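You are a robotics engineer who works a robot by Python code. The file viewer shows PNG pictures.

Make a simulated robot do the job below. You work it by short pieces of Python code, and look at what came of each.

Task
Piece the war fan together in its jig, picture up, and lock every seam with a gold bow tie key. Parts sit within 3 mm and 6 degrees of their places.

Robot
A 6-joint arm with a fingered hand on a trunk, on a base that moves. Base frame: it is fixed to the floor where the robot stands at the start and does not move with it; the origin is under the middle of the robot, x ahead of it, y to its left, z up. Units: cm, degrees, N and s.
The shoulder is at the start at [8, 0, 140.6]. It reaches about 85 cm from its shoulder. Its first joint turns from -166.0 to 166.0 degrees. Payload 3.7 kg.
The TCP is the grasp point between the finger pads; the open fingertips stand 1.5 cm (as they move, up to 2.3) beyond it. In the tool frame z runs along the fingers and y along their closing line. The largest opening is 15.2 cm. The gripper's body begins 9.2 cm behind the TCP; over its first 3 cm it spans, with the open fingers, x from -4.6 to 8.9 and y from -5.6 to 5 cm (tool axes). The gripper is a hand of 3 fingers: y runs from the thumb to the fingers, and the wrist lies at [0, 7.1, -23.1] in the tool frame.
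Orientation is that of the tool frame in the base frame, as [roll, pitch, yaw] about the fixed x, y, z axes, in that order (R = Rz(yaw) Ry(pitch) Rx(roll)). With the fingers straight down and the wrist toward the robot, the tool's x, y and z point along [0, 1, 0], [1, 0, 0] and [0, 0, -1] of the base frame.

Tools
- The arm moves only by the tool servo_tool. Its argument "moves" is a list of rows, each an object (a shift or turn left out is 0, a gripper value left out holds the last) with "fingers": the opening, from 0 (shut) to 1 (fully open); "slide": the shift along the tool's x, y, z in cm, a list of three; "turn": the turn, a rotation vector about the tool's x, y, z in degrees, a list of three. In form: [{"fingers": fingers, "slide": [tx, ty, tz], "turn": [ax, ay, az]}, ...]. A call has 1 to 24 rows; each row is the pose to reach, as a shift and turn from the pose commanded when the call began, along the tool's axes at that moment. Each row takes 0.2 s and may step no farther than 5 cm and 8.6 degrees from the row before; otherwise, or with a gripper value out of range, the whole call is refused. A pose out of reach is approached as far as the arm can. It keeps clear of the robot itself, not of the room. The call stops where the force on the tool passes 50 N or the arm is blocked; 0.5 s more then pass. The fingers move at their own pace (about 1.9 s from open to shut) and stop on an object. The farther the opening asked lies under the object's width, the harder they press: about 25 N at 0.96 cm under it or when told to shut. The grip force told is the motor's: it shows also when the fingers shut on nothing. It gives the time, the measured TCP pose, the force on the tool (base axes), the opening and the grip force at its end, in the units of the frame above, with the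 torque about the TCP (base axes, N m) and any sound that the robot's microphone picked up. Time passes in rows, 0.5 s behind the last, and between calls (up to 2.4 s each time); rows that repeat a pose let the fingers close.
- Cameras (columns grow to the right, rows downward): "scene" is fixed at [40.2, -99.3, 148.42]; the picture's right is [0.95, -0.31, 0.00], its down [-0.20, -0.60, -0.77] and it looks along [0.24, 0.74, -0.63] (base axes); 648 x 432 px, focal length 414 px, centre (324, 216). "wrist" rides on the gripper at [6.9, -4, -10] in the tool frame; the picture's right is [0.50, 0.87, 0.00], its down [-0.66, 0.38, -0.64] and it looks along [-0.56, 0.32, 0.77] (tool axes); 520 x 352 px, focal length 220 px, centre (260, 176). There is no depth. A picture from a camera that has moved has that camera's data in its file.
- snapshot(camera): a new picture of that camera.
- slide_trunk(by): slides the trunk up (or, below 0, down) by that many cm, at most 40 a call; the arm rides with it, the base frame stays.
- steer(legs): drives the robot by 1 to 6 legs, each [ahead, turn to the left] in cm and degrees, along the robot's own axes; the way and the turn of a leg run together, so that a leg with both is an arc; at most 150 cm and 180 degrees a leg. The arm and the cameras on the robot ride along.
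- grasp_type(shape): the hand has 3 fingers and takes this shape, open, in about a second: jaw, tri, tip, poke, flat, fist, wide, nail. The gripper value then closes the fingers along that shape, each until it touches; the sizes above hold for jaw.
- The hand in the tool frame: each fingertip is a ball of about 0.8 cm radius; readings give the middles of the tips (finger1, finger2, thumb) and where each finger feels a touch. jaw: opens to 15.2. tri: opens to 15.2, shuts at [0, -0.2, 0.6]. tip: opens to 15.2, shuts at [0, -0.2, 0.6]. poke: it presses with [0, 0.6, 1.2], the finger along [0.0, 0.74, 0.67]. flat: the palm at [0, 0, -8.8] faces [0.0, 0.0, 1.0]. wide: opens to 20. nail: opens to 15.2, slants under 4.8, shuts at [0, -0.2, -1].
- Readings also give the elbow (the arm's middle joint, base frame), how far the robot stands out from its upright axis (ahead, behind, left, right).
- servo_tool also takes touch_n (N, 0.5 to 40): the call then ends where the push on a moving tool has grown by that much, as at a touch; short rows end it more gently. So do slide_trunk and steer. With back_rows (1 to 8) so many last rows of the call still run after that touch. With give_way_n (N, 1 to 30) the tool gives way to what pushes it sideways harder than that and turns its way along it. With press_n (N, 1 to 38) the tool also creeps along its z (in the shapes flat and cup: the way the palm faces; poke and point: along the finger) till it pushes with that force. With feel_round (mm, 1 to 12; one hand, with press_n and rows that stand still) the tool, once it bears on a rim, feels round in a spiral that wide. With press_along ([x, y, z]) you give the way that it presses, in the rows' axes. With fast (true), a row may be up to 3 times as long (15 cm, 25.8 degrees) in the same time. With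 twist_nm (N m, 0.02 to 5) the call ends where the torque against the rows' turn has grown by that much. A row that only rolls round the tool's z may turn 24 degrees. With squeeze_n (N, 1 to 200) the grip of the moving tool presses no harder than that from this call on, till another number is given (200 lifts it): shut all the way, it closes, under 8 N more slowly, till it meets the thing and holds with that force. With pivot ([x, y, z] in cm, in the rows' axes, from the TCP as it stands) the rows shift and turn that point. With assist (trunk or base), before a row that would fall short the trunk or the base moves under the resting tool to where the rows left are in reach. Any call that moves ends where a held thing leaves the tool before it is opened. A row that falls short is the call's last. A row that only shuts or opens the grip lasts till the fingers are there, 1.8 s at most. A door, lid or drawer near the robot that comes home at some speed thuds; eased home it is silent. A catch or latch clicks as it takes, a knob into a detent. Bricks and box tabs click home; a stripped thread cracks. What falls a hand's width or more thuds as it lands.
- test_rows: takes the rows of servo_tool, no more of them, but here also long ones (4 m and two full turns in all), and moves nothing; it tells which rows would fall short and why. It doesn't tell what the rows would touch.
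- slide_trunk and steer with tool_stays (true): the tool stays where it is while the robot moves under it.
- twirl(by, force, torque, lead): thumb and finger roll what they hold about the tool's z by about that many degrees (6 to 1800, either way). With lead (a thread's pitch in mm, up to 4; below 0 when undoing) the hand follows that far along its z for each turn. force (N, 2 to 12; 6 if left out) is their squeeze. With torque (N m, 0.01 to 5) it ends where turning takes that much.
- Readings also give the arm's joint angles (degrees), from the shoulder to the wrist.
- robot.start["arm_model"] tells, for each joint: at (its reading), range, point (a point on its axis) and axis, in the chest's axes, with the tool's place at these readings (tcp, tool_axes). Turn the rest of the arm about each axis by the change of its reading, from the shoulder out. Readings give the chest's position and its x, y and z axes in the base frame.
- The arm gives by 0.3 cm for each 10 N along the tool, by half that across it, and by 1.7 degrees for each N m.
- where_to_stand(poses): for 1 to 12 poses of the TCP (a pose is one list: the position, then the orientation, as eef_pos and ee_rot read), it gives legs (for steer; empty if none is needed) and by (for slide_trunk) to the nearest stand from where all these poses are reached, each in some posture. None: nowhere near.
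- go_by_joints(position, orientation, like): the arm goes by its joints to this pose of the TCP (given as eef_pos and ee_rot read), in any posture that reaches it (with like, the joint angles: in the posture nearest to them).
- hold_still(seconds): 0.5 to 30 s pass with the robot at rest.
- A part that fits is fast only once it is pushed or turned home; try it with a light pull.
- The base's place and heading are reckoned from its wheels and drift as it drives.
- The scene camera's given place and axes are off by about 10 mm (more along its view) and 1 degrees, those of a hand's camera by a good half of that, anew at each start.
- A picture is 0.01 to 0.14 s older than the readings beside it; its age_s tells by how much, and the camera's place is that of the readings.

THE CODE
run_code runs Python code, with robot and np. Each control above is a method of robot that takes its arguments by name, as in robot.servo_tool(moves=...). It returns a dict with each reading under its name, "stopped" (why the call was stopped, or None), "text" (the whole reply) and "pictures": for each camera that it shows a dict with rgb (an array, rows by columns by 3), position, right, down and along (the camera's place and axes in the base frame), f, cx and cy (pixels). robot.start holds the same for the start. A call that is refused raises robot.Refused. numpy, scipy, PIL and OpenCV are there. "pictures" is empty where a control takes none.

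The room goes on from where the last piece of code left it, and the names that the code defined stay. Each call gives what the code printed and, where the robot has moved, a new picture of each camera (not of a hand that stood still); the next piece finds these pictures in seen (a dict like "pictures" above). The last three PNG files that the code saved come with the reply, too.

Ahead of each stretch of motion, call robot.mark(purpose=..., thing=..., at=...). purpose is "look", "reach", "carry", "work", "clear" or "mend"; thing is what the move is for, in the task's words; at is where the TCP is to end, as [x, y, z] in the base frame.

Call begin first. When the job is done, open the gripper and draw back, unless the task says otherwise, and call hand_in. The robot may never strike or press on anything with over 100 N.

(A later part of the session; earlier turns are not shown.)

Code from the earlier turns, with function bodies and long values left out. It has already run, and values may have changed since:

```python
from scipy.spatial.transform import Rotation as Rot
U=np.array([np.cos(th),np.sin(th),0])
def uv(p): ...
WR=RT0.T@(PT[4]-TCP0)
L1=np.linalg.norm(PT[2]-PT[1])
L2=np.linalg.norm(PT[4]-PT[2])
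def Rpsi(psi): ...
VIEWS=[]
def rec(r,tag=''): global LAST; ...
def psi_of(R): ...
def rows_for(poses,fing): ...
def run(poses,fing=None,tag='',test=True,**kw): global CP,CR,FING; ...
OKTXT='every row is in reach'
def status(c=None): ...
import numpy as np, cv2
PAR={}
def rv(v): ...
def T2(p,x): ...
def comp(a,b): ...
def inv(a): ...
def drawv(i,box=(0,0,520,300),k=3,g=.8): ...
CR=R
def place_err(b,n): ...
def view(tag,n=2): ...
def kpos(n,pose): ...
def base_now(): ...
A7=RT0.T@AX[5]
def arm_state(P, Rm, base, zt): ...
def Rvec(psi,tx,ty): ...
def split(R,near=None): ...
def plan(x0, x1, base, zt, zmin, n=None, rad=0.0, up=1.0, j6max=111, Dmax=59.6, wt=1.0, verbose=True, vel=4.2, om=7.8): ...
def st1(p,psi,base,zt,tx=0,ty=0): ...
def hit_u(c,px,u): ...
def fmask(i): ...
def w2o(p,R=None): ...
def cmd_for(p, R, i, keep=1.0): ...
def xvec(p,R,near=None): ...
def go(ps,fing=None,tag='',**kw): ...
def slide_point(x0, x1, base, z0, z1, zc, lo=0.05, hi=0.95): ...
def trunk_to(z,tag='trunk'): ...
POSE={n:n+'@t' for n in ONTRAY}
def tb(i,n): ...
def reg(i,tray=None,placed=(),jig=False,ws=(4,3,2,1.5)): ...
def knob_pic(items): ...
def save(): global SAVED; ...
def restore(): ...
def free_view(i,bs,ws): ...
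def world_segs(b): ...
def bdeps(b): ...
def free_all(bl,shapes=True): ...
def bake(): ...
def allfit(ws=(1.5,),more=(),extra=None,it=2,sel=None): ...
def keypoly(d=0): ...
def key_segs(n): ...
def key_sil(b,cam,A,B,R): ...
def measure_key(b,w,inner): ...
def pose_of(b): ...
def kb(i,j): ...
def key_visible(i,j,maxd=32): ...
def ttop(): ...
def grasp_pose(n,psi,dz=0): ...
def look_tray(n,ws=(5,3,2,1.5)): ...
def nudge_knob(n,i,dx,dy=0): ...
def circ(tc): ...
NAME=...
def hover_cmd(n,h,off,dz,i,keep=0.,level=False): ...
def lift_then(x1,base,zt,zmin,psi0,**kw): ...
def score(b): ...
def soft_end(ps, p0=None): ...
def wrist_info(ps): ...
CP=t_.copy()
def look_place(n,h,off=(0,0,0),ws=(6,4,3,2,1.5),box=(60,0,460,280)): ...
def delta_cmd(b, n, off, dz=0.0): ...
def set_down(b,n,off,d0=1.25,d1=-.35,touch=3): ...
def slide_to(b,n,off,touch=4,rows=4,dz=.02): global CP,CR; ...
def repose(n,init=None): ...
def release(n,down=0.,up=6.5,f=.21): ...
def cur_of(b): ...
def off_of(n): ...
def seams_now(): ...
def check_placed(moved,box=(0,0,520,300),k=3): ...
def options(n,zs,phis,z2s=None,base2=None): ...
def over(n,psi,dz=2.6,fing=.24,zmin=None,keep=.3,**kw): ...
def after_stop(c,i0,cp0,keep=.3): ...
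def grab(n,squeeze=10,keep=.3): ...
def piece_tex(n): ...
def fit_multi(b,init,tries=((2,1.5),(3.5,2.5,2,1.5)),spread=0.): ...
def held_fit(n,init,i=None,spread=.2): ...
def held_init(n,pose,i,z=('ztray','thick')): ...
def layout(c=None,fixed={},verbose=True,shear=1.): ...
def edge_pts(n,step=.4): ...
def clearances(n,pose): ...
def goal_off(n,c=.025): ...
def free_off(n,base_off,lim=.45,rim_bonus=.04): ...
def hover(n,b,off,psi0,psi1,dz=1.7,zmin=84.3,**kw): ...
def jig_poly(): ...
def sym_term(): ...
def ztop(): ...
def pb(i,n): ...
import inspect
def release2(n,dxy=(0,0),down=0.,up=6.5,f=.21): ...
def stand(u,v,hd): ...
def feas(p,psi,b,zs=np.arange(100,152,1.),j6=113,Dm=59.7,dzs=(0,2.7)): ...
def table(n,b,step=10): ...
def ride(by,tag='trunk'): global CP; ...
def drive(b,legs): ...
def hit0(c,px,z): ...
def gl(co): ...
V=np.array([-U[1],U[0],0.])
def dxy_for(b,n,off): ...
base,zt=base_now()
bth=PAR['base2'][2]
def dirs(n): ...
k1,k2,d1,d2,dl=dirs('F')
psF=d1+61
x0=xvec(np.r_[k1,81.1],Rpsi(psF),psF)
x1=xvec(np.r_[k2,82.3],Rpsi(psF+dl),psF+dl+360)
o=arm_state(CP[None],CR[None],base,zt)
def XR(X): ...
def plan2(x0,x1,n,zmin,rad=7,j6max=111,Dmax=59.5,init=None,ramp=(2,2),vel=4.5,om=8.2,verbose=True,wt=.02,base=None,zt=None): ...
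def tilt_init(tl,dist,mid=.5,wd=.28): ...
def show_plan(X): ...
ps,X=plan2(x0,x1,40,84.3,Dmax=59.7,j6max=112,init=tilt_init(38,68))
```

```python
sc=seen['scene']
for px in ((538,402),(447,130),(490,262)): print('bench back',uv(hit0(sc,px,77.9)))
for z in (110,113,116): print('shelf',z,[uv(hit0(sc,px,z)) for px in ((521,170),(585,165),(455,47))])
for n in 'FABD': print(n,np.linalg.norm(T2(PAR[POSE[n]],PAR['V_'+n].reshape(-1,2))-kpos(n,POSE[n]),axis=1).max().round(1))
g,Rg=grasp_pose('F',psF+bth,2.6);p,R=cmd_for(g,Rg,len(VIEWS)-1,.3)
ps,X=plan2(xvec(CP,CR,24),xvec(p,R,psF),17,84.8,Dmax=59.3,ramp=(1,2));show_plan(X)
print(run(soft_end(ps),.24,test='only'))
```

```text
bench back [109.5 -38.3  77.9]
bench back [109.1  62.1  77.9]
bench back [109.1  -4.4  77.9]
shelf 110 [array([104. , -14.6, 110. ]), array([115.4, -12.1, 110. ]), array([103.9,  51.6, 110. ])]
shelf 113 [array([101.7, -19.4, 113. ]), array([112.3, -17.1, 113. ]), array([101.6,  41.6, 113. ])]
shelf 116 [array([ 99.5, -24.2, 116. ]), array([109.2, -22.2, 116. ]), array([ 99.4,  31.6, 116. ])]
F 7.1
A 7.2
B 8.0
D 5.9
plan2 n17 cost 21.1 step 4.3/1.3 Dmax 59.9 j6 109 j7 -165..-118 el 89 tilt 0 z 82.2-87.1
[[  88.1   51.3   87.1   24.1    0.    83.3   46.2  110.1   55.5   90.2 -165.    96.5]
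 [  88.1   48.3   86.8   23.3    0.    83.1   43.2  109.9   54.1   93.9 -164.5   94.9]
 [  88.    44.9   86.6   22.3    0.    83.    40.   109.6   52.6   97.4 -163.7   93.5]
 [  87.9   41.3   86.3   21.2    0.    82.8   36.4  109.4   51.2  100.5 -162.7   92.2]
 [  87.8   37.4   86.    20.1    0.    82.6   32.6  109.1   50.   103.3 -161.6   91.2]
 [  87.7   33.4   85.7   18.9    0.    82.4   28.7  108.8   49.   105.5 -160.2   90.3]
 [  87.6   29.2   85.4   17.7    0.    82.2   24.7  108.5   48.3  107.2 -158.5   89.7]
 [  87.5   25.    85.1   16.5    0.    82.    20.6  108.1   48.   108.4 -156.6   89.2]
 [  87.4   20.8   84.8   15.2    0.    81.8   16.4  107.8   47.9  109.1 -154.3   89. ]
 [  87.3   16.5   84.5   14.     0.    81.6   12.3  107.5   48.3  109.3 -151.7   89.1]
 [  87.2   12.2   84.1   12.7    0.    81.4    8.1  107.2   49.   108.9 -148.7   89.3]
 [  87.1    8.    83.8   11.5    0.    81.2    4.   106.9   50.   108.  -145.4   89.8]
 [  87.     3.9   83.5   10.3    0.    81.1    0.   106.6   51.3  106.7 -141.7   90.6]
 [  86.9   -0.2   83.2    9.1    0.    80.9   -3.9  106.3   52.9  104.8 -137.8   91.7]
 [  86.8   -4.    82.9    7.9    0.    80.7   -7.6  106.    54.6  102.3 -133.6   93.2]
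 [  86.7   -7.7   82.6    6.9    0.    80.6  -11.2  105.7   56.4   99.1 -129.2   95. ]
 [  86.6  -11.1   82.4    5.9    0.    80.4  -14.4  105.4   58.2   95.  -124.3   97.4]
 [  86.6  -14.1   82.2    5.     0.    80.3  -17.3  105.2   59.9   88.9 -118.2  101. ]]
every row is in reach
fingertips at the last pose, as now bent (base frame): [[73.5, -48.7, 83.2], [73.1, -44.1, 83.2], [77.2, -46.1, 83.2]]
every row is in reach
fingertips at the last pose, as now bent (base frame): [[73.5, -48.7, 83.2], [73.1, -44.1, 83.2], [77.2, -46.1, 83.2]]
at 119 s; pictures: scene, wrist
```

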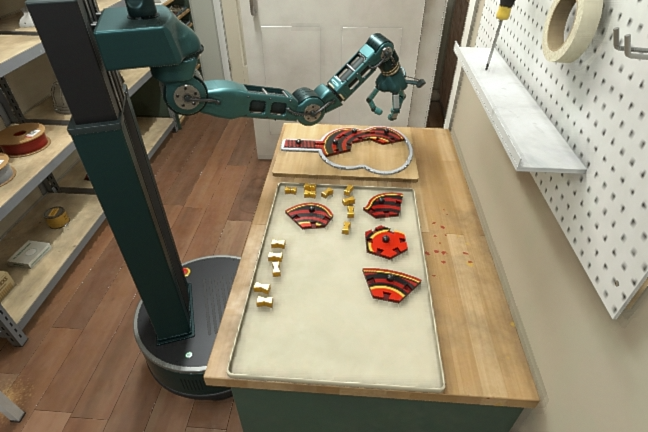

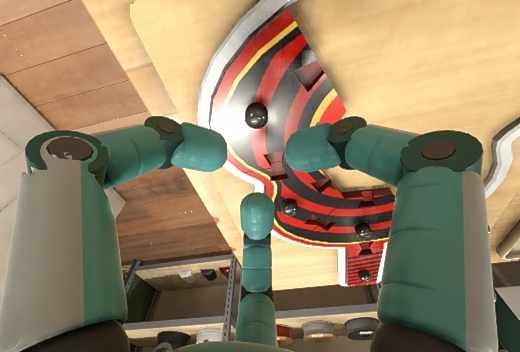

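```python
src=inspect.getsource(plan2)
src=src.replace("zl=np.minimum(zmin,np.minimum(x0[2]+(zmin-x0[2])*k/ramp[0],x1[2]+(zmin-x1[2])*(n-k)/ramp[1]))","zl=zmin-np.maximum(max(zmin-x0[2],0)*np.clip(1-k/ramp[0],0,1),max(zmin-x1[2],0)*np.clip(1-(n-k)/ramp[1],0,1))")
src=src.replace("p(89-el)*3","p(91-el)*3+p(X[:,:3]@U-97.5)*4").replace("p(wu-92)","p(wu-90)")
PLAN2SRC=src;exec(src)
ps,X=plan2(xvec(CP,CR,24),xvec(p,R,psF),17,84.8,Dmax=59.3,ramp=(1,2.5));show_plan(X)
ps2,X2=plan2(x0,x1,44,84.3,Dmax=59.7,j6max=112,init=tilt_init(38,68,.62));show_plan(X2)
```

```text
plan2 n17 cost 21.4 step 4.3/1.3 Dmax 59.9 j6 109 j7 -165..-118 el 91 tilt 2 z 82.2-87.1
[[  88.1   51.3   87.1   24.1    0.    83.3   46.2  110.1   55.5   90.2 -165.    96.5]
 [  88.3   48.3   86.8   23.4    0.2   83.4   43.3  109.9   54.3   93.5 -164.2   95.2]
 [  88.4   45.    86.6   22.5    0.5   83.6   40.   109.7   53.2   96.7 -163.2   94.1]
 [  88.5   41.3   86.4   21.5    0.7   83.7   36.5  109.5   52.2   99.6 -162.1   93.1]
 [  88.6   37.5   86.2   20.5    1.    83.8   32.8  109.4   51.3  102.1 -160.7   92.3]
 [  88.7   33.5   86.    19.4    1.2   83.9   28.9  109.2   50.6  104.4 -159.2   91.7]
 [  88.7   29.3   85.9   18.2    1.4   83.9   24.9  109.1   50.1  106.2 -157.5   91.3]
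 [  88.7   25.1   85.8   16.9    1.5   83.9   20.9  109.1   49.8  107.6 -155.5   91. ]
 [  88.7   20.9   85.8   15.7    1.6   83.7   16.7  109.    49.8  108.5 -153.4   91. ]
 [  88.5   16.6   85.7   14.4    1.5   83.4   12.6  109.    50.1  108.9 -151.    91.2]
 [  88.4   12.3   85.7   13.     1.3   83.1    8.4  108.9   50.6  108.8 -148.3   91.5]
 [  88.2    8.1   85.7   11.7    1.    82.7    4.3  108.9   51.4  108.2 -145.3   92. ]
 [  87.9    4.    85.6   10.4    0.7   82.3    0.3  108.7   52.4  107.1 -142.1   92.8]
 [  87.7   -0.1   85.3    9.2    0.4   81.8   -3.7  108.4   53.7  105.3 -138.4   93.7]
 [  87.4   -4.    84.9    8.     0.2   81.4   -7.5  108.    55.1  102.9 -134.4   94.9]
 [  87.1   -7.6   84.3    6.9    0.    81.   -11.1  107.3   56.7   99.6 -129.8   96.3]
 [  86.8  -11.    83.3    5.9    0.    80.6  -14.4  106.3   58.3   95.2 -124.6   98.1]
 [  86.6  -14.1   82.2    5.     0.    80.3  -17.3  105.2   59.9   88.9 -118.2  101. ]]
plan2 n44 cost 5256.8 step 2.1/7.0 Dmax 60.8 j6 119 j7 -118..108 el 100 tilt 38 z 81.1-88.2
[[  86.4  -14.    81.1    5.     0.    80.2  -17.2  104.2   59.8   88.7 -118.1  100. ]
 [  86.5  -12.7   82.7   11.3    0.    80.7  -16.6  105.8   59.7   93.5 -115.   100.8]
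 [  86.6  -11.4   84.2   17.7    0.1   81.2  -15.9  107.3   59.7   97.7 -111.8  101.7]
 [  86.7  -10.1   84.3   24.     0.2   81.8  -15.2  107.4   59.8  100.9 -107.7  101.8]
 [  86.9   -8.8   84.3   30.3    0.4   82.5  -14.4  107.4   59.8  103.9 -103.6  101.9]
 [  87.    -7.6   84.4   36.7    0.7   83.1  -13.5  107.4   59.8  106.9  -99.4  102. ]
 [  87.1   -6.3   84.4   43.     1.1   83.8  -12.5  107.5   59.8  109.8  -95.2  102.1]
 [  87.4   -5.1   84.5   49.3    1.6   84.6  -11.5  107.6   59.9  112.3  -90.6  102.4]
 [  88.    -4.    84.5   55.6    2.3   85.7  -10.5  107.6   60.3  112.6  -84.   103.9]
 [  88.5   -2.9   84.6   62.     3.1   86.7   -9.4  107.7   60.6  112.5  -76.9  105.6]
 [  88.9   -1.7   84.7   68.3    4.2   87.4   -8.2  107.9   60.7  113.2  -70.8  106.6]
 [  89.4   -0.6   84.8   74.7    5.6   88.2   -6.8  108.1   60.7  115.1  -65.8  106.8]
 [  90.     0.6   85.    81.     7.2   88.9   -5.3  108.3   60.7  116.8  -60.6  106.9]
 [  91.2    2.    84.6   86.9    9.6   89.8   -3.3  108.1   60.7  116.6  -55.3  106.7]
 [  92.1    3.1   84.7   93.2   11.8   90.6   -1.7  108.3   60.8  117.3  -49.7  106.9]
 [  92.3    3.8   85.6  100.    13.4   90.8   -0.6  109.3   60.7  119.4  -43.6  107.4]
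 [  93.3    4.8   86.   106.3   15.9   91.4    1.   109.7   60.7  119.4  -37.7  107.7]
 [  94.4    5.9   86.2  112.7   18.6   92.     2.7  110.    60.7  118.9  -31.7  107.8]
 [  95.6    7.    86.5  119.    21.4   92.5    4.5  110.3   60.7  117.9  -25.9  108. ]
 [  96.8    8.2   86.8  125.4   24.2   92.9    6.4  110.5   60.7  116.5  -20.3  108.1]
 [  98.     9.5   87.1  131.7   27.    93.3    8.2  110.7   60.7  114.9  -14.9  108.2]
 [  99.1   10.7   87.4  138.1   29.4   93.7   10.1  110.9   60.7  113.3   -9.7  108.3]
 [ 100.1   12.1   87.6  144.5   31.7   94.    12.1  110.9   60.7  112.8   -4.9  107.7]
 [ 100.9   13.5   87.8  150.9   33.7   94.    14.1  110.9   60.5  113.6   -0.4  106.4]
 [ 101.6   15.1   88.1  157.2   35.4   94.    16.2  110.9   60.3  114.1    4.3  105.5]
 [ 102.    16.7   88.2  163.6   36.7   93.9   18.3  110.8   60.   114.5    9.   104.4]
 [ 102.2   18.3   88.2  170.    37.6   93.6   20.4  110.6   59.7  114.7   13.8  103.5]
 [ 102.3   19.9   88.2  176.4   37.9   93.4   22.4  110.5   59.4  114.9   18.7  102.7]
 [ 102.1   21.6   88.2  182.7   37.7   93.1   24.4  110.3   59.2  115.    23.7  102.2]
 [ 101.8   23.1   88.1  189.1   36.9   92.8   26.3  110.2   59.1  115.    28.9  101.8]
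 [ 101.4   24.7   88.   195.5   35.6   92.5   28.2  110.1   59.   114.9   34.2  101.6]
 [ 100.9   26.1   87.8  201.9   33.8   92.3   30.   110.    59.   114.7   39.6  101.5]
 [ 100.3   27.6   87.6  208.2   31.5   92.    31.8  109.9   59.1  114.5   45.1  101.5]
 [  99.5   28.9   87.4  214.5   29.    91.7   33.5  109.7   59.1  114.1   50.8  101.6]
 [  98.7   30.2   87.1  220.9   26.1   91.4   35.   109.6   59.2  113.7   56.7  101.6]
 [  97.9   31.4   86.9  227.2   23.2   91.1   36.5  109.4   59.2  113.1   62.5  101.7]
 [  96.9   32.6   86.6  233.5   20.    90.7   38.   109.2   59.2  112.7   68.7  101.6]
 [  95.9   33.7   86.3  239.7   16.9   90.2   39.3  109.    59.1  112.4   75.1  101.2]
 [  94.8   34.8   86.   246.1   14.    89.5   40.6  108.8   58.9  112.1   81.6  100.6]
 [  93.9   35.9   85.6  252.4   11.1   89.    41.9  108.5   58.9  111.    87.5  100.4]
 [  93.3   37.    85.3  258.7    8.4   88.7   43.1  108.2   59.   109.    92.6  100.6]
 [  92.9   38.2   85.   265.1    6.    88.4   44.2  108.    59.2  106.7   97.3  100.8]
 [  92.5   39.3   84.7  271.4    3.7   88.2   45.3  107.7   59.4  104.   101.7  101.2]
 [  92.2   40.4   83.5  277.8    1.7   88.    46.3  106.5   59.7  100.3  105.2  101.1]
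 [  92.1   41.6   82.3  284.1    0.    87.8   47.3  105.4   60.    96.1  108.4  101.3]]
at 119 s; pictures: none, as the robot has not moved
```

```python
def polar_init(keys):
    # keys: rows of (s, azimuth in base frame, phi, tilt, z); distance so that the wrist is 59.3 from the shoulder
    def f(X,s):
        b,z_=base_now();S_=T2(b,[8,0]);K_=np.array(keys,float);from scipy.interpolate import PchipInterpolator as PI
        Y=PI(K_[:,0],K_[:,1:])(s);X=X.copy()
        for a in range(1,len(s)-1):
            az,ph,tl,z=Y[a];e=np.array([np.cos(np.radians(az)),np.sin(np.radians(az))]);x=np.r_[0,0,z,az+ph,e[1]*tl,-e[0]*tl];R=XR(x)
            ds=np.arange(45,75,.2);P_=np.c_[S_+ds[:,None]*e,np.full(len(ds),z)];D=arm_state(P_,np.repeat(R,len(ds),0),b,z_)[0];x[:3]=P_[np.argmin(np.abs(D-59.3))];X[a]=x
        return X
    return f
ini=polar_init([(0,d1,61,0,81.1),(.08,d1+8,65,0,84.5),(.25,-22,85,10,86),(.42,-3,130,32,88.5),(.58,3,180,41,89.3),(.75,2,230,30,88),(.9,-1,270,8,85.5),(1,d2,286.8,0,82.3)])
ps2,X2=plan2(x0,x1,44,84.3,Dmax=59.7,j6max=112,init=ini);show_plan(X2)
```

```text
plan2 n44 cost 31.0 step 3.6/8.2 Dmax 60.0 j6 112 j7 -122..108 el 96 tilt 41 z 81.1-88.9
[[  86.4  -14.    81.1    5.     0.    80.2  -17.2  104.2   59.8   88.7 -118.1  100. ]
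 [  87.1  -11.6   82.7    8.3    0.1   81.1  -15.2  105.8   59.2   93.4 -120.1   99.5]
 [  87.9   -8.9   84.3   12.     0.    82.   -12.9  107.4   58.6   97.4 -121.5   99.2]
 [  88.6   -6.    85.4   16.3    0.3   83.   -10.4  108.4   58.   100.6 -122.2   98.9]
 [  89.4   -2.9   86.2   21.     0.9   84.    -7.7  109.2   57.5  103.3 -122.4   98.4]
 [  90.3    0.4   86.7   26.1    1.8   84.9   -4.8  109.6   56.9  105.4 -121.9   98. ]
 [  91.     3.7   87.    31.7    2.9   85.8   -1.9  109.9   56.5  107.1 -120.7   97.6]
 [  91.8    7.2   87.2   37.8    4.3   86.6    1.2  110.    56.1  108.4 -118.9   97.2]
 [  92.5   10.7   87.3   44.2    5.9   87.4    4.3  110.    55.8  109.5 -116.4   96.9]
 [  93.2   14.3   87.4   50.9    7.9   88.     7.5  110.    55.6  110.3 -113.2   96.6]
 [  93.8   17.8   87.4   57.9   10.1   88.6   10.8  109.9   55.5  110.9 -109.4   96.4]
 [  94.4   21.4   87.4   65.1   12.6   89.1   14.   109.7   55.5  111.4 -104.9   96.4]
 [  94.9   24.9   87.4   72.6   15.3   89.5   17.3  109.6   55.6  111.7  -99.7   96.4]
 [  95.4   28.4   87.4   80.1   18.2   89.8   20.6  109.5   55.8  111.9  -94.    96.5]
 [  95.8   31.7   87.5   87.7   21.2   89.9   23.8  109.5   56.   112.   -87.8   96.7]
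 [  96.2   34.8   87.5   95.4   24.2   90.    26.9  109.4   56.3  112.   -81.1   97.1]
 [  96.5   37.8   87.7  103.2   27.2   90.    29.8  109.5   56.7  112.   -74.1   97.6]
 [  96.7   40.4   87.8  111.1   29.8   90.    32.5  109.6   57.2  112.   -66.8   98.4]
 [  96.9   42.6   88.   119.1   32.1   90.    34.9  109.8   57.8  112.   -59.1   99.3]
 [  97.1   44.5   88.2  127.3   34.1   90.    37.   110.    58.4  112.   -51.2  100.4]
 [  97.2   46.    88.4  135.6   35.6   90.    38.8  110.3   58.9  112.   -43.1  101.5]
 [  97.2   47.2   88.5  144.    37.1   89.9   40.3  110.5   59.3  111.8  -34.9  102.5]
 [  97.3   48.    88.7  152.3   38.4   89.7   41.6  110.7   59.6  111.7  -27.   103.2]
 [  97.3   48.7   88.8  160.7   39.7   89.4   42.7  110.8   59.7  111.8  -19.3  103.5]
 [  97.3   49.2   88.9  168.9   40.7   89.    43.8  110.8   59.7  112.   -11.7  103.6]
 [  97.4   49.5   88.9  177.    41.4   88.6   44.7  110.9   59.7  112.    -4.4  103.7]
 [  97.3   49.6   88.9  184.9   41.5   88.2   45.6  110.9   59.7  112.     2.8  103.7]
 [  97.2   49.6   88.9  192.6   41.    87.8   46.4  110.9   59.7  112.     9.8  103.6]
 [  97.    49.4   88.8  200.    39.9   87.5   47.1  110.8   59.7  112.    16.8  103.6]
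 [  96.7   49.2   88.6  207.1   38.4   87.2   47.8  110.7   59.7  112.    23.7  103.6]
 [  96.4   48.8   88.5  213.9   36.4   86.9   48.3  110.6   59.7  112.    30.6  103.5]
 [  95.9   48.4   88.3  220.5   33.9   86.6   48.8  110.6   59.7  112.    37.6  103.5]
 [  95.4   47.9   88.2  226.8   31.2   86.4   49.1  110.5   59.7  112.    44.5  103.4]
 [  94.9   47.4   88.1  232.9   28.2   86.3   49.4  110.5   59.7  111.8   51.6  103.4]
 [  94.4   46.8   87.9  238.8   25.1   86.2   49.6  110.5   59.7  111.3   58.5  103.4]
 [  93.9   46.3   87.8  244.5   22.    86.2   49.6  110.4   59.7  110.6   65.4  103.4]
 [  93.5   45.7   87.6  250.    19.    86.2   49.6  110.3   59.7  109.7   72.   103.3]
 [  93.1   45.1   87.4  255.3   15.9   86.3   49.5  110.1   59.7  108.6   78.4  103.2]
 [  92.8   44.5   87.2  260.3   13.1   86.4   49.3  109.9   59.7  107.4   84.4  103. ]
 [  92.5   43.9   86.8  265.2   10.3   86.5   49.   109.6   59.6  106.1   90.1  102.8]
 [  92.2   43.3   86.3  269.7    7.8   86.7   48.7  109.1   59.6  104.7   95.3  102.4]
 [  92.1   42.8   85.6  273.9    5.5   86.9   48.3  108.5   59.6  103.1  100.   102. ]
 [  92.    42.3   84.7  277.7    3.5   87.1   47.9  107.7   59.6  101.3  103.8  101.6]
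 [  92.    41.9   83.5  281.2    1.7   87.4   47.5  106.5   59.7   99.1  106.7  101.2]
 [  92.1   41.6   82.3  284.1    0.    87.8   47.3  105.4   60.    96.1  108.4  101.3]]
at 119 s; pictures: none, as the robot has not moved
```

```python
INI_F=ini
robot.mark(purpose='reach',thing=NAME['F'],at=list(w2o(grasp_pose('F',psF+bth)[0])))
r=go(soft_end(ps),.24,tag='overF');c=view('overF');status(c)
look_tray('F')
```

```text
t 123.6 pos [74.42, -46.15, 82.15] rot [180.0, -0.2, -84.8] F [0.5, 0.7, 0.4] T [-0.01, -0.03, 0.01] w 3.47 gf 0.0 stop None
  tips [[2.32, 1.3, -0.94], [-2.28, 1.33, -1.01], [0.01, -2.64, -0.98]] q [60.8, 74.0, 0.0, 33.3, 36.3, -89.4, 118.2] chest [31.4, 6.26, 106.79]
  view 48 camTCP [ 74.46 -46.21  82.07] [179.98  -0.04 -84.7 ] cmd [ 74.6  -46.12  82.16] [-180.     -0.05  -84.98]
view 48 [ 0.06  0.12  0.05  0.04  0.09 -0.05] 48/A:n271,0.30 48/B:0 48/D:n247,0.21
F moved by [ 0.02 -0.    0.07] 48/F:n370,0.29
[ 0.04  0.12  0.03  0.07  0.05 -0.1 ] 48/F:n374,0.26
at 124 s; pictures: scene, wrist, a.png
```

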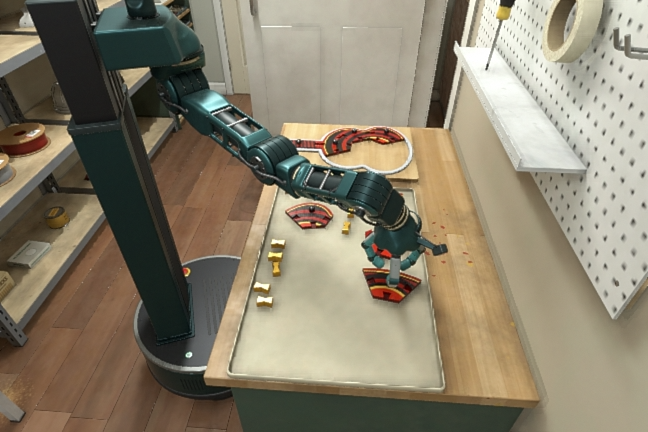

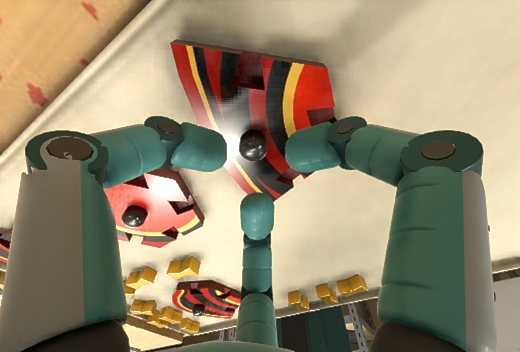

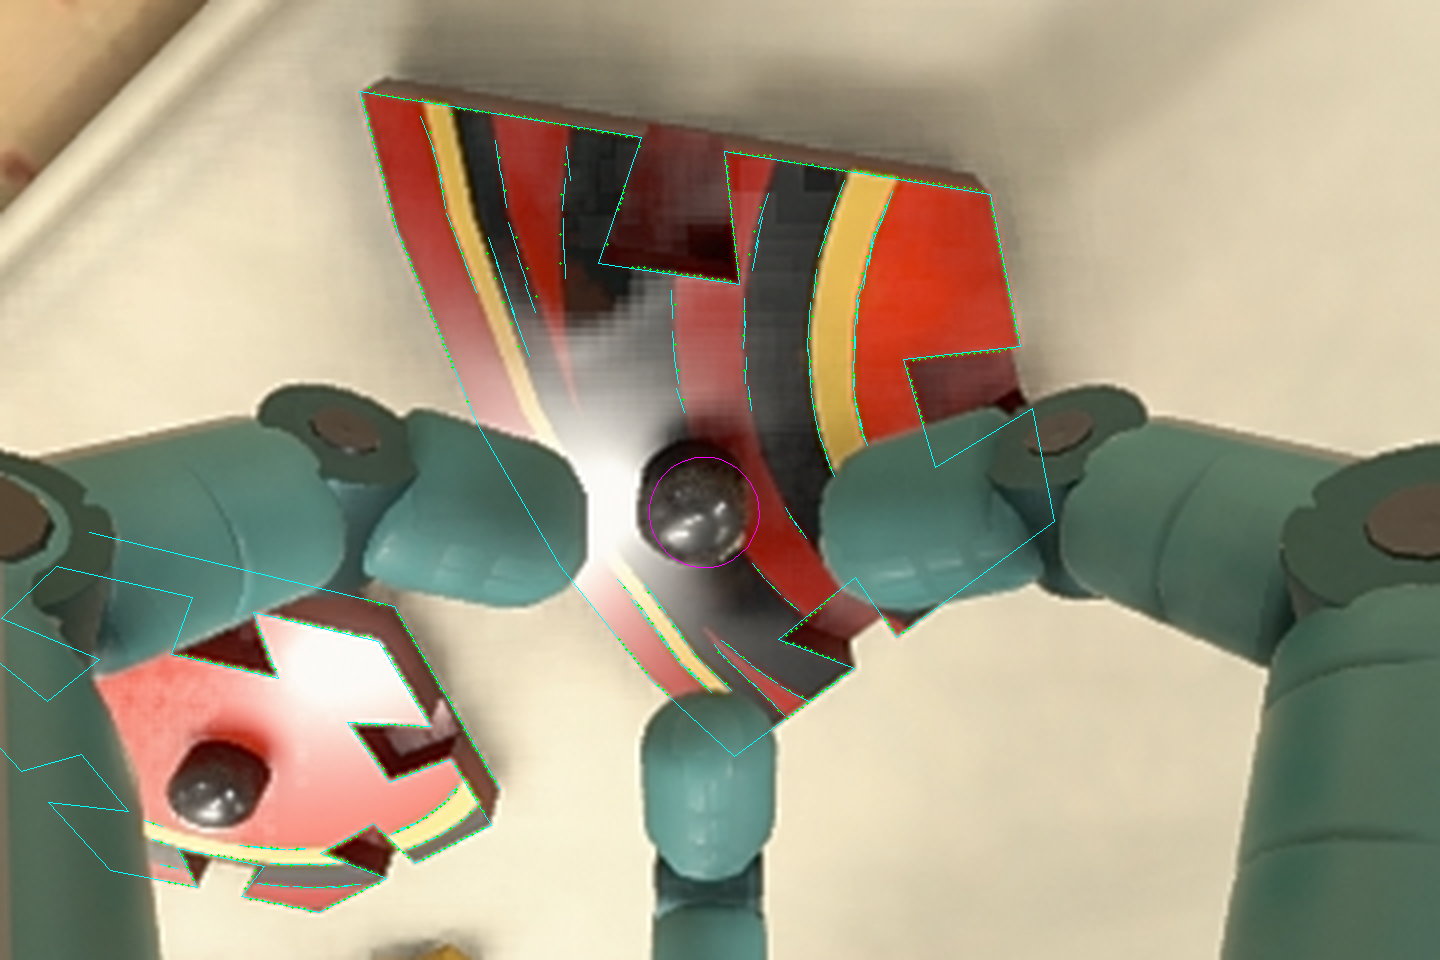

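```python
nudge_knob('F',48,-2.5,-.4)
bF=grab('F')
if bF is not None: drawv(len(VIEWS)-1,(60,0,460,280),3).save('a.png')
```

```text
STOPPED stopped in row 8: the force on the tool changed by as much as was asked; the commanded pose now lies on the row's line, as far along as the tool got
touch z over top -0.07 None [0.0, 0.6, 1.2]
t 127.5 pos [74.78, -46.06, 79.57] rot [180.0, -0.2, -84.8] F [-0.8, 0.2, -0.3] T [-0.01, -0.01, 0.04] w 1.52 gf 9.5 stop None
  tips [[1.42, 0.77, -0.99], [-1.41, 0.79, -1.02], [-0.06, -1.53, -0.97]] q [60.5, 72.7, 0.0, 30.3, 36.3, -85.8, 115.9] chest [31.39, 6.27, 106.79]
  view 50 camTCP [ 74.88 -46.06  79.53] [179.89  -0.01 -84.75] cmd [ 74.75 -46.05  79.53] [-179.98   -0.02  -84.85]
[[0.66, 0.51, -1.0], [-1.08, 0.53, -0.83], [0.07, -0.92, -0.95]] [-0.22  0.03  1.  ]
held [  0.21   0.16 176.21  -0.13   0.05  -0.18] 50/F:n527,0.23 score 330 knob [ 0.03  0.02 -0.13]
view 50 [-0.06  0.02 -0.08  0.02 -0.01 -0.01] 50/A:n259,0.42 50/B:n32,0.15 50/D:n241,0.23
at 127 s; pictures: scene, wrist, a.png
```

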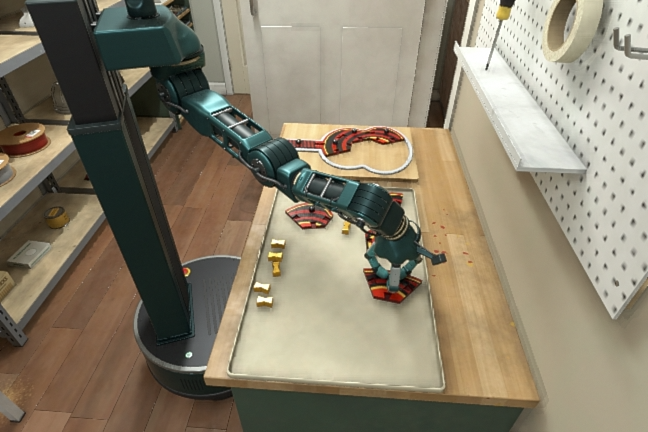

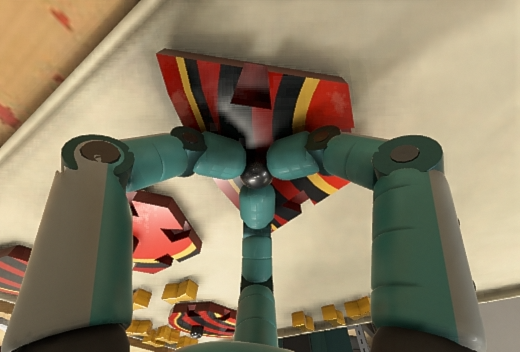

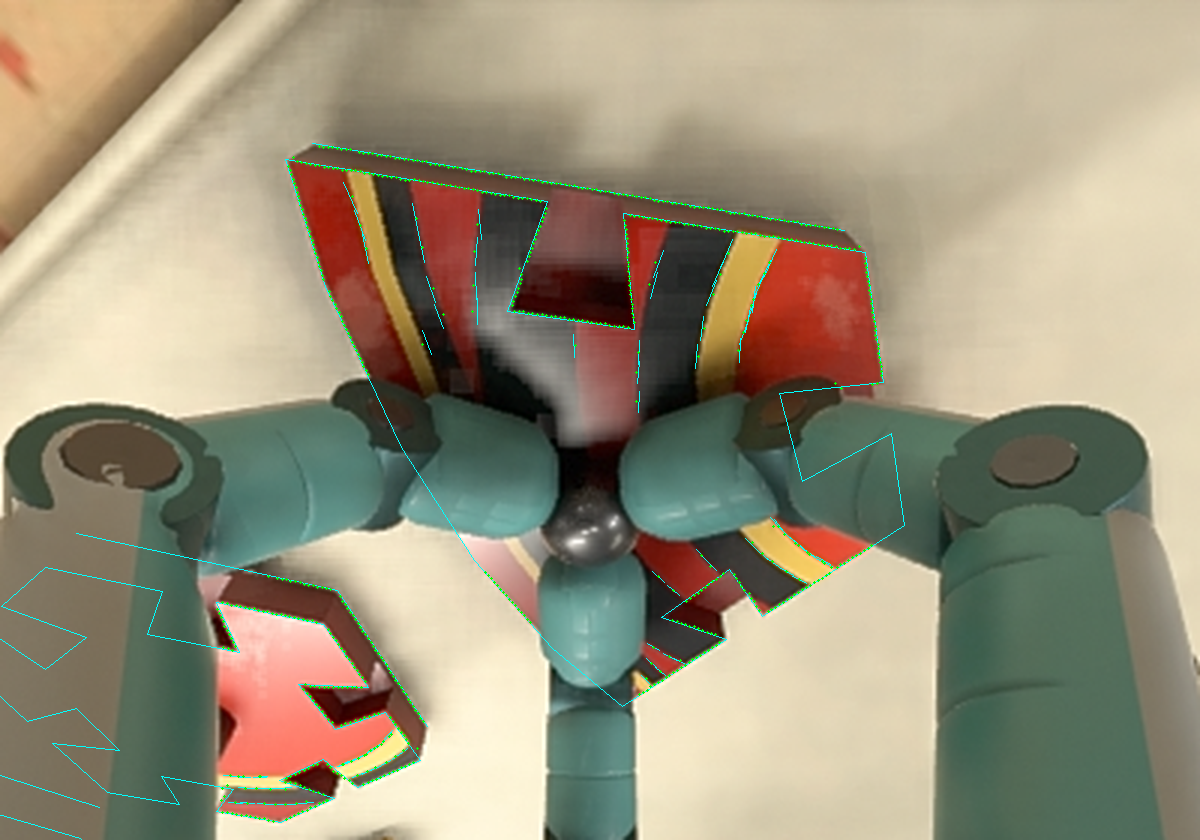

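```python
save();allfit();piece_tex('F');allfit();FAN=layout();oF=goal_off('F');eF=free_off('F',oF,lim=.7)
(p1,R1),g=hover_cmd('F',PAR[bF['pose']],eF,1.7,bF['view'],keep=0.);print(p1,psi_of(R1),st1(p1,psi_of(R1),base,zt),st1(p1-[0,0,1.9],psi_of(R1),base,zt))
(p2,R2_),_=hover_cmd('F',PAR[bF['pose']],oF,0,bF['view'],keep=0.);print(st1(p2,psi_of(R2_),base,zt))
x0=xvec(CP+[0,0,1.5],CR,5);x0[4:]=0;x1=xvec(p1,R1,284);x1[4:]=0;print(x0,x1)
ps2,X2=plan2(x0,x1,44,84.3,Dmax=59.7,j6max=112,init=INI_F);show_plan(X2[::3])
psF_=[(CP+[0,0,.45],CR),(CP+[0,0,1.5],CR)]+soft_end(ps2);print(len(psF_))
```

```text
tex 215
gap,clear [0.069 0.09 ]
gap,clear [0.113 0.1  ]
HC[ 0.04 -0.08 -0.12] HE[0.11 0.06 0.19] EG[ 0.06 -0.01 -0.33] GF[ 0.11 -0.01 -0.03] FA[0.12 0.   0.2 ] AB[ 0.09 -0.   -0.29] BH[0.1  0.02 0.11] HD[ 0.11  0.01 -0.06] BD[ 0.13 -0.01  0.17] AD[ 0.13  0.   -0.18] FD[0.12 0.01 0.03] GD[ 0.1  -0.   -0.05] ED[ 0.23  0.   -4.42]
goal F [ 0.05 -0.02  0.03] {'rim': 0.01, 'G': 0.11}
entry [-0.37 -0.56 -1.19] {'rim': 0.32, 'G': 0.36}
[100.53333636   2.62858708  82.37530837] -76.67131051405786 [ 59.6  98.1 109.7 100.3] [ 59.7  96.4 108.3  99.4]
[ 60.1  93.6 107.2 100.9]
[ 74.75257964 -46.04516251  81.02524709   5.14917906   0.           0.        ] [100.53333636   2.62858708  82.37530837 283.32868949   0.           0.        ]
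plan2 n44 cost 30.8 step 3.6/8.2 Dmax 60.0 j6 112 j7 -122..110 el 96 tilt 41 z 81.0-88.9
[[  86.7  -13.9   81.     5.1    0.    80.4  -17.2  104.1   60.    87.7 -117.4  100.5]
 [  89.1   -6.1   85.4   16.     0.3   83.4  -10.5  108.4   58.4   99.1 -121.6   99.5]
 [  91.6    3.5   86.9   31.2    2.6   86.3   -2.   109.8   57.1  105.5 -119.8   98.3]
 [  93.7   14.    87.1   50.6    7.7   88.5    7.4  109.7   56.2  109.1 -112.1   97.1]
 [  95.2   24.8   87.2   72.7   15.4   89.7   17.3  109.4   55.8  111.2  -98.8   96.5]
 [  96.2   34.9   87.4   95.7   24.4   90.    26.9  109.3   56.3  112.   -80.6   97.1]
 [  96.9   42.8   88.   119.6   32.1   90.    35.1  109.8   57.8  112.   -58.7   99.4]
 [  97.1   47.4   88.5  144.5   37.    89.9   40.4  110.5   59.3  111.8  -34.6  102.5]
 [  97.2   49.5   88.9  169.3   40.7   88.9   44.   110.8   59.7  112.   -11.6  103.6]
 [  97.1   49.9   88.9  192.7   41.    87.6   46.7  110.9   59.7  112.     9.7  103.6]
 [  96.2   49.1   88.5  213.8   36.5   86.7   48.6  110.6   59.7  112.    30.1  103.5]
 [  94.8   47.6   88.   232.7   28.5   86.1   49.7  110.4   59.7  111.7   51.   103.4]
 [  93.5   45.8   87.5  250.    19.2   86.1   49.8  110.2   59.7  109.5   71.7  103.2]
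 [  92.5   43.8   86.7  265.3   10.2   86.6   48.9  109.5   59.7  105.7   90.   102.8]
 [  92.    41.9   84.7  277.3    3.1   87.3   47.6  107.6   59.7  101.2  103.6  101.8]]
47
at 127 s; pictures: none, as the robot has not moved
```

```python
eF=free_off('F',oF,lim=.5);(p1,R1),g=hover_cmd('F',PAR[bF['pose']],eF,1.7,bF['view'],keep=0.);x1=xvec(p1,R1,284);x1[4:]=0
ps2,X2=plan2(x0,x1,44,84.3,Dmax=59.7,j6max=112,init=INI_F);psF_=[(CP+[0,0,.45],CR),(CP+[0,0,1.5],CR)]+soft_end(ps2)
def pretest(ps):
    sub=ps[::2] if len(ps)%2 else ps[1::2]
    if len(sub)>24: sub=ps[(len(ps)-1)%3::3]
    t=robot.test_rows(moves=rows_for(sub,[None]*len(sub)))['text'];print(t.split('\n')[0]);return OKTXT in t
if pretest(psF_):
    robot.mark(purpose='carry',thing=NAME['F'],at=list(w2o(g)))
    r=go(psF_,tag='carryF');c=view('hoverF');status(c);print(r.get('touch'));bF=look_place('F',PAR[bF['pose']],box=(0,0,520,300))
```

```text
entry [-0.26 -0.4  -0.8 ] {'rim': 0.24, 'G': 0.28}
plan2 n44 cost 30.9 step 3.6/8.2 Dmax 60.0 j6 112 j7 -122..109 el 96 tilt 41 z 81.0-88.9
would fall short: row 15, 16, 17, 18, 19, 20, 21, 22, 23, 24 (row 15: the arm is stretched; short by 0.2 cm and 198.0 degrees; another posture of the arm reaches the last pose; with assist the robot looks for a place from which the rows are in reach)
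at 127 s; pictures: scene, wrist
```

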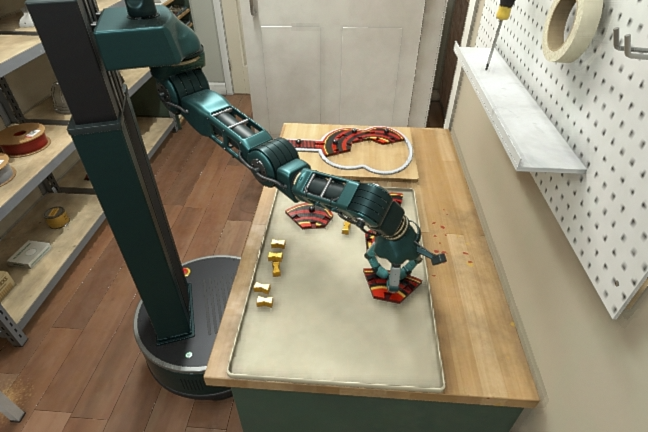

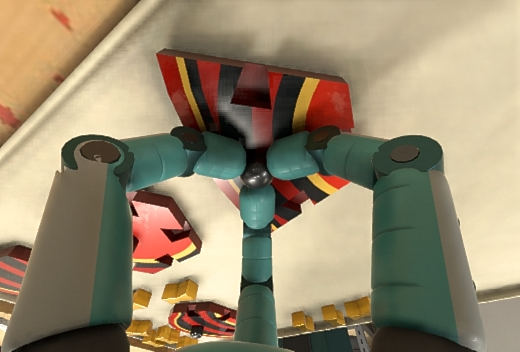

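```python
def pretest(ps):
    sub=ps[::2] if len(ps)%2 else ps[1::2]
    if len(sub)>24: sub=ps[(len(ps)-1)%3::3]
    rows=rows_for(sub,[None]*len(sub));prev=np.zeros(3)
    for r_ in rows:
        w=np.array(r_['turn'],float);a=np.linalg.norm(w)
        if a>1:
            w2=w*(a-360)/a
            if np.linalg.norm(w2-prev)<np.linalg.norm(w-prev): w=w2
        r_['turn']=[float(x) for x in w];prev=w
    t=robot.test_rows(moves=rows)['text'];print(t.split('\n')[0]);return OKTXT in t
if pretest(psF_):
    robot.mark(purpose='carry',thing=NAME['F'],at=list(w2o(g)))
    r=go(psF_,tag='carryF');c=view('hoverF');status(c);print(r.get('touch'));bF=look_place('F',PAR[bF['pose']],box=(0,0,520,300))
```

```text
every row is in reach
t 138.0 pos [100.5, 2.43, 82.16] rot [-179.7, 0.3, -166.2] F [0.8, 0.2, -0.5] T [0.02, 0.03, -0.02] w 1.44 gf 10.3 stop None
  tips [[1.22, 0.68, -1.15], [-1.28, 0.71, -1.16], [0.06, -1.49, -1.03]] q [-4.6, 72.3, 0.0, 36.8, -39.9, -97.9, -110.2] chest [31.42, 6.27, 106.79]
  view 51 camTCP [100.68   2.61  82.08] [-179.69    0.22 -166.16] cmd [100.7    2.73  82.38] [ 180.      0.   -166.28]
[[0.62, 0.5, -1.0], [-0.8, 0.3, -0.86], [0.13, -0.97, -1.01]]
held [  0.22   0.13 173.21  -0.25   0.77  -0.16] 51/F:n432,0.19 score 264 knob [ 0.04 -0.02 -0.25]
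view [-0.   -0.04 -0.02  0.06 -0.04 -0.1 ] [0.015 0.015 0.014 0.064 0.049 0.07 ] ['51/J:n129,0.23', '51/C:0', '51/H:0', '51/E:n102,0.22', '51/G:n158,0.34']
  err in jig frame [-0.21 -0.58 -3.79] height 1.5 tilt [-0.66  0.9 ]
at 138 s; pictures: scene, wrist, a.png
```

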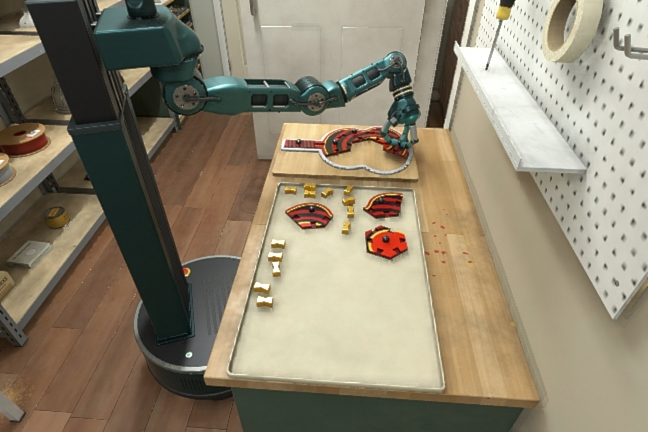

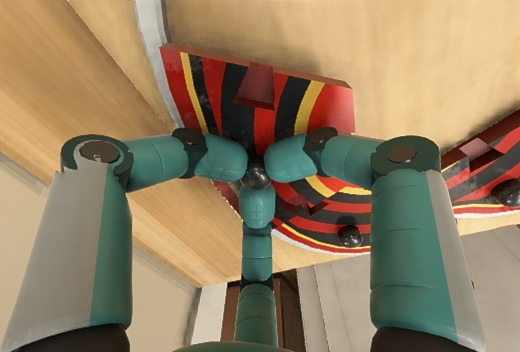

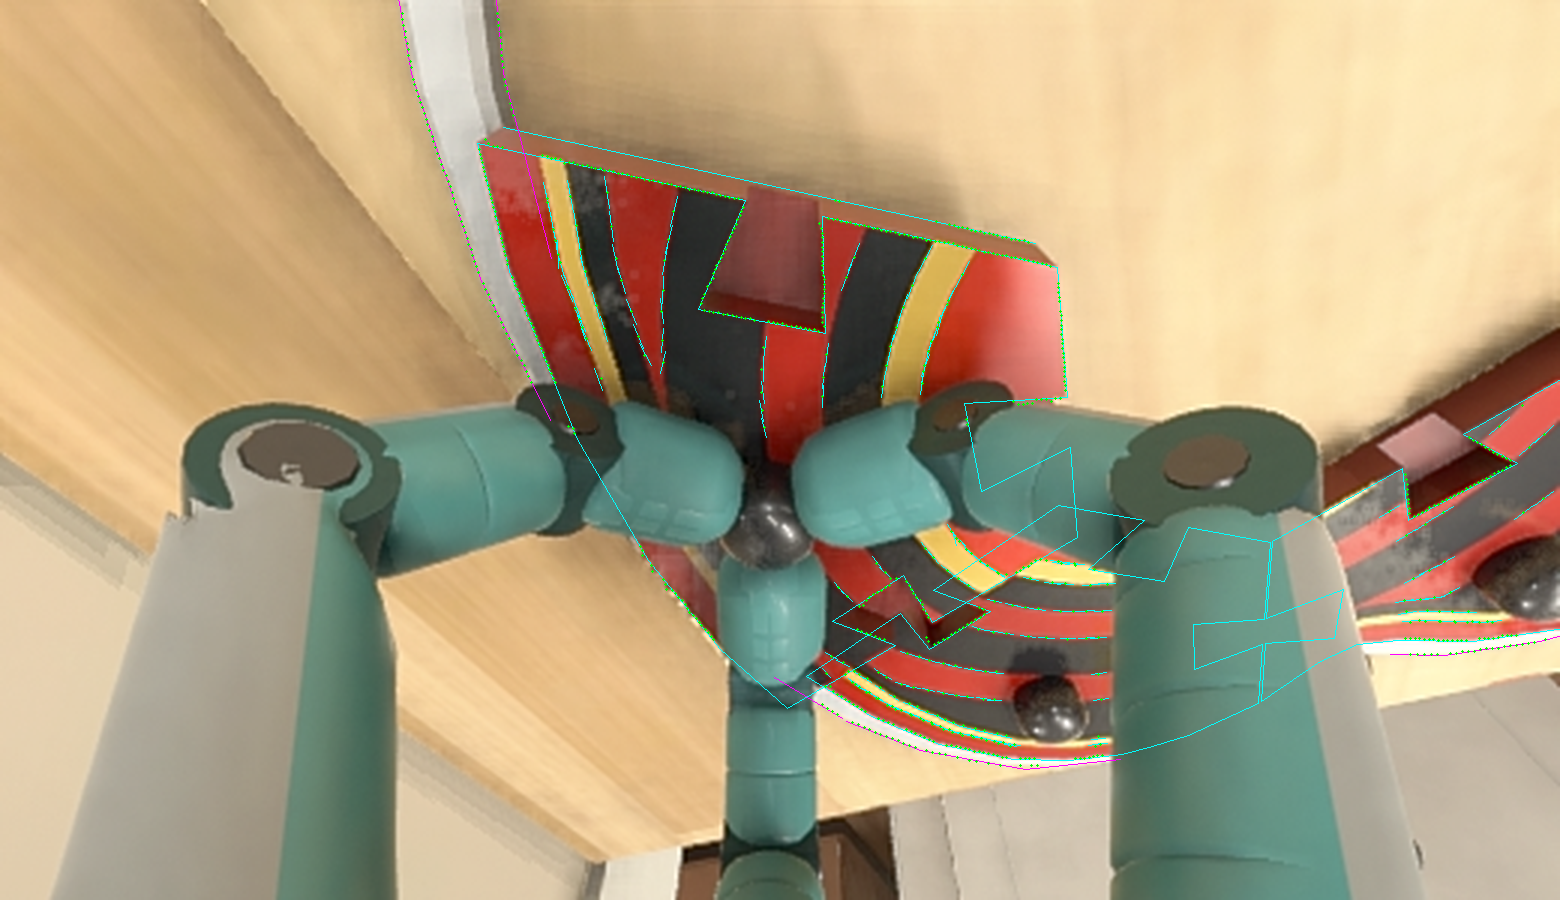

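```python
save();allfit();FAN=layout();oF=goal_off('F');eF=free_off('F',oF,lim=.5);place_err(bF,'F')
bF=set_down(bF,'F',eF)
```

```text
gap,clear [0.071 0.089]
gap,clear [0.113 0.1  ]
HC[ 0.04 -0.08 -0.12] HE[0.11 0.06 0.19] EG[ 0.06 -0.01 -0.33] GF[ 0.11 -0.01 -0.01] FA[0.12 0.   0.17] AB[ 0.09 -0.   -0.28] BH[0.1  0.02 0.1 ] HD[ 0.11  0.01 -0.04] BD[ 0.13 -0.01  0.19] AD[ 0.13  0.   -0.16] FD[0.12 0.01 0.06] GD[ 0.1  -0.   -0.02] ED[ 0.23  0.   -4.4 ]
goal F [ 0.05 -0.02  0.04] {'rim': 0.01, 'G': 0.11}
entry [-0.26 -0.4  -0.78] {'rim': 0.24, 'G': 0.28}
  err in jig frame [-0.21 -0.58 -3.77] height 1.5 tilt [-0.67  0.92]
t 140.3 pos [100.66, 2.87, 80.58] rot [-179.7, 0.2, -163.2] F [-0.1, -0.7, 2.6] T [0.03, 0.02, 0.03] w 1.45 gf 9.9 stop None
  tips [[1.22, 0.68, -1.15], [-1.28, 0.71, -1.16], [0.06, -1.49, -1.03]] q [-4.7, 70.1, 0.0, 38.5, -39.2, -95.7, -111.9] chest [31.36, 6.28, 106.79]
  view 52 camTCP [100.84   2.75  80.55] [-179.64    0.28 -163.23] cmd [100.72   2.93  80.53] [-180.     0.  -163.3]
[[0.69, 0.55, -0.8], [-0.81, 0.44, -0.93], [0.14, -0.83, -1.13]]
held [  0.22   0.12 172.98  -0.27  -0.14   0.46] 52/F:n503,0.25 score 295 knob [ 0.04 -0.03 -0.27]
view [-0.09  0.09 -0.    0.04  0.02 -0.03] [0.013 0.014 0.012 0.058 0.042 0.065] ['52/J:n163,0.17', '52/C:0', '52/H:0', '52/E:n100,0.19', '52/G:n190,0.28']
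  err in jig frame [-0.24 -0.33 -1.03] height 0.01 tilt [0.14 0.23]
at 140 s; pictures: scene, wrist, a.png
```

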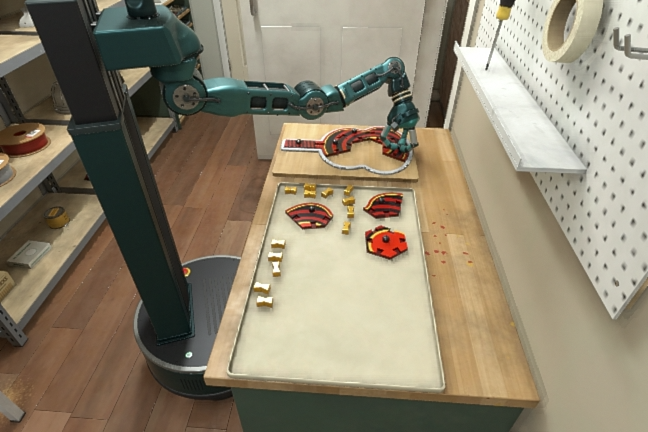

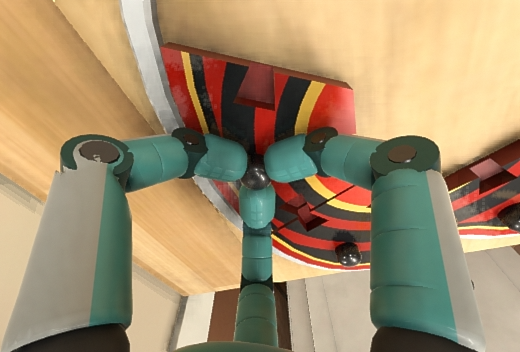

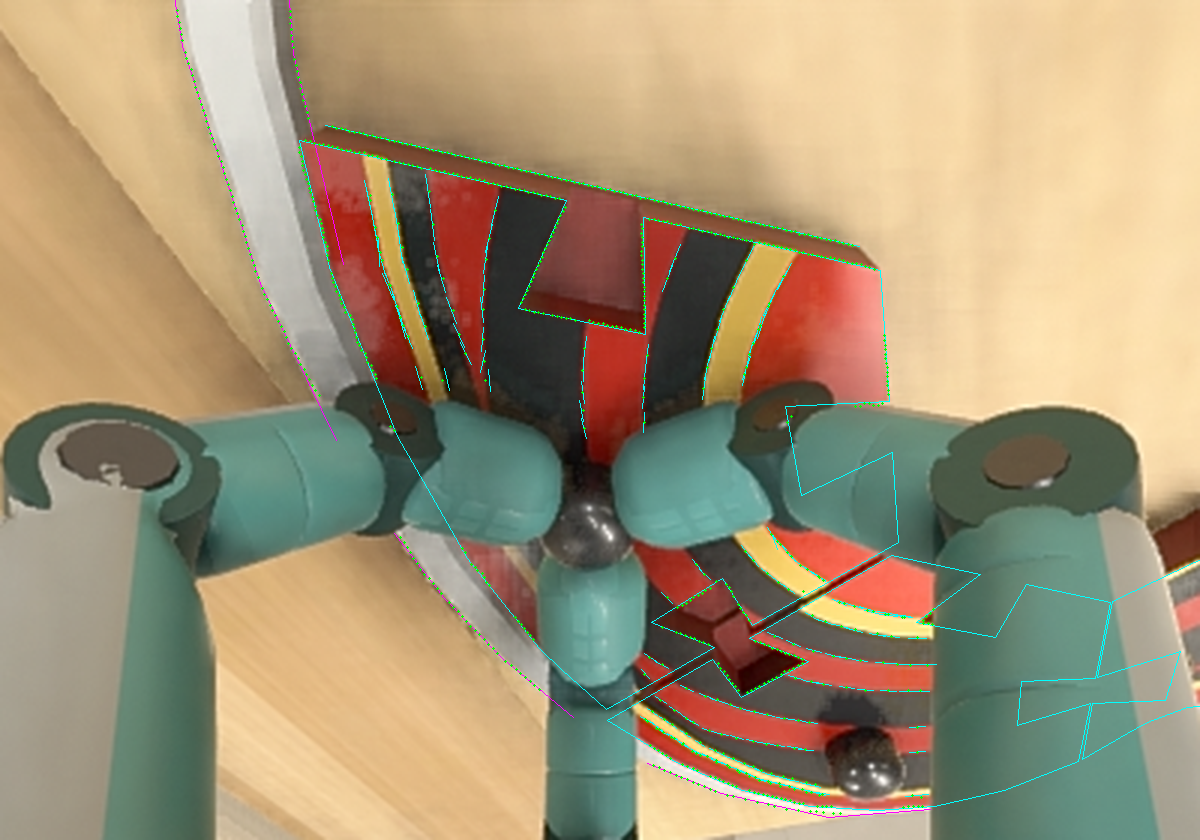

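```python
bF=slide_to(bF,'F',oF+[-.01,.05,0],dz=0.03)
print(clearances('F',comp(inv(PAR['J@j']),cur_of(bF))))
```

```text
t 141.5 pos [101.05, 3.02, 80.5] rot [-179.7, 0.1, -162.1] F [-0.2, -0.4, 3.3] T [0.06, 0.03, 0.02] w 1.5 gf 10.1 stop None
  tips [[1.22, 0.68, -1.15], [-1.28, 0.71, -1.16], [0.06, -1.49, -1.03]] q [-4.9, 71.4, 0.0, 35.5, -38.8, -94.0, -111.5] chest [31.36, 6.27, 106.79]
  view 53 camTCP [101.21   3.03  80.55] [-179.94    0.1  -162.33] cmd [101.12   3.16  80.56] [-180.      0.   -162.22]
held [  0.22   0.12 172.76  -0.28  -0.25   0.27] 53/F:n510,0.19 score 336 knob [ 0.05 -0.03 -0.28]
view [-0.08  0.08 -0.02 -0.04 -0.14  0.01] [0.013 0.015 0.012 0.06  0.042 0.066] ['53/J:n164,0.16', '53/C:0', '53/H:0', '53/E:n96,0.21', '53/G:n188,0.31']
  err in jig frame [ 0.01  0.05 -0.31] height -0.01 tilt [ 0.08 -0.08]
{'rim': np.float64(0.021958318930337176), 'G': np.float64(0.009054383917551975)}
at 142 s; pictures: scene, wrist, a.png
```

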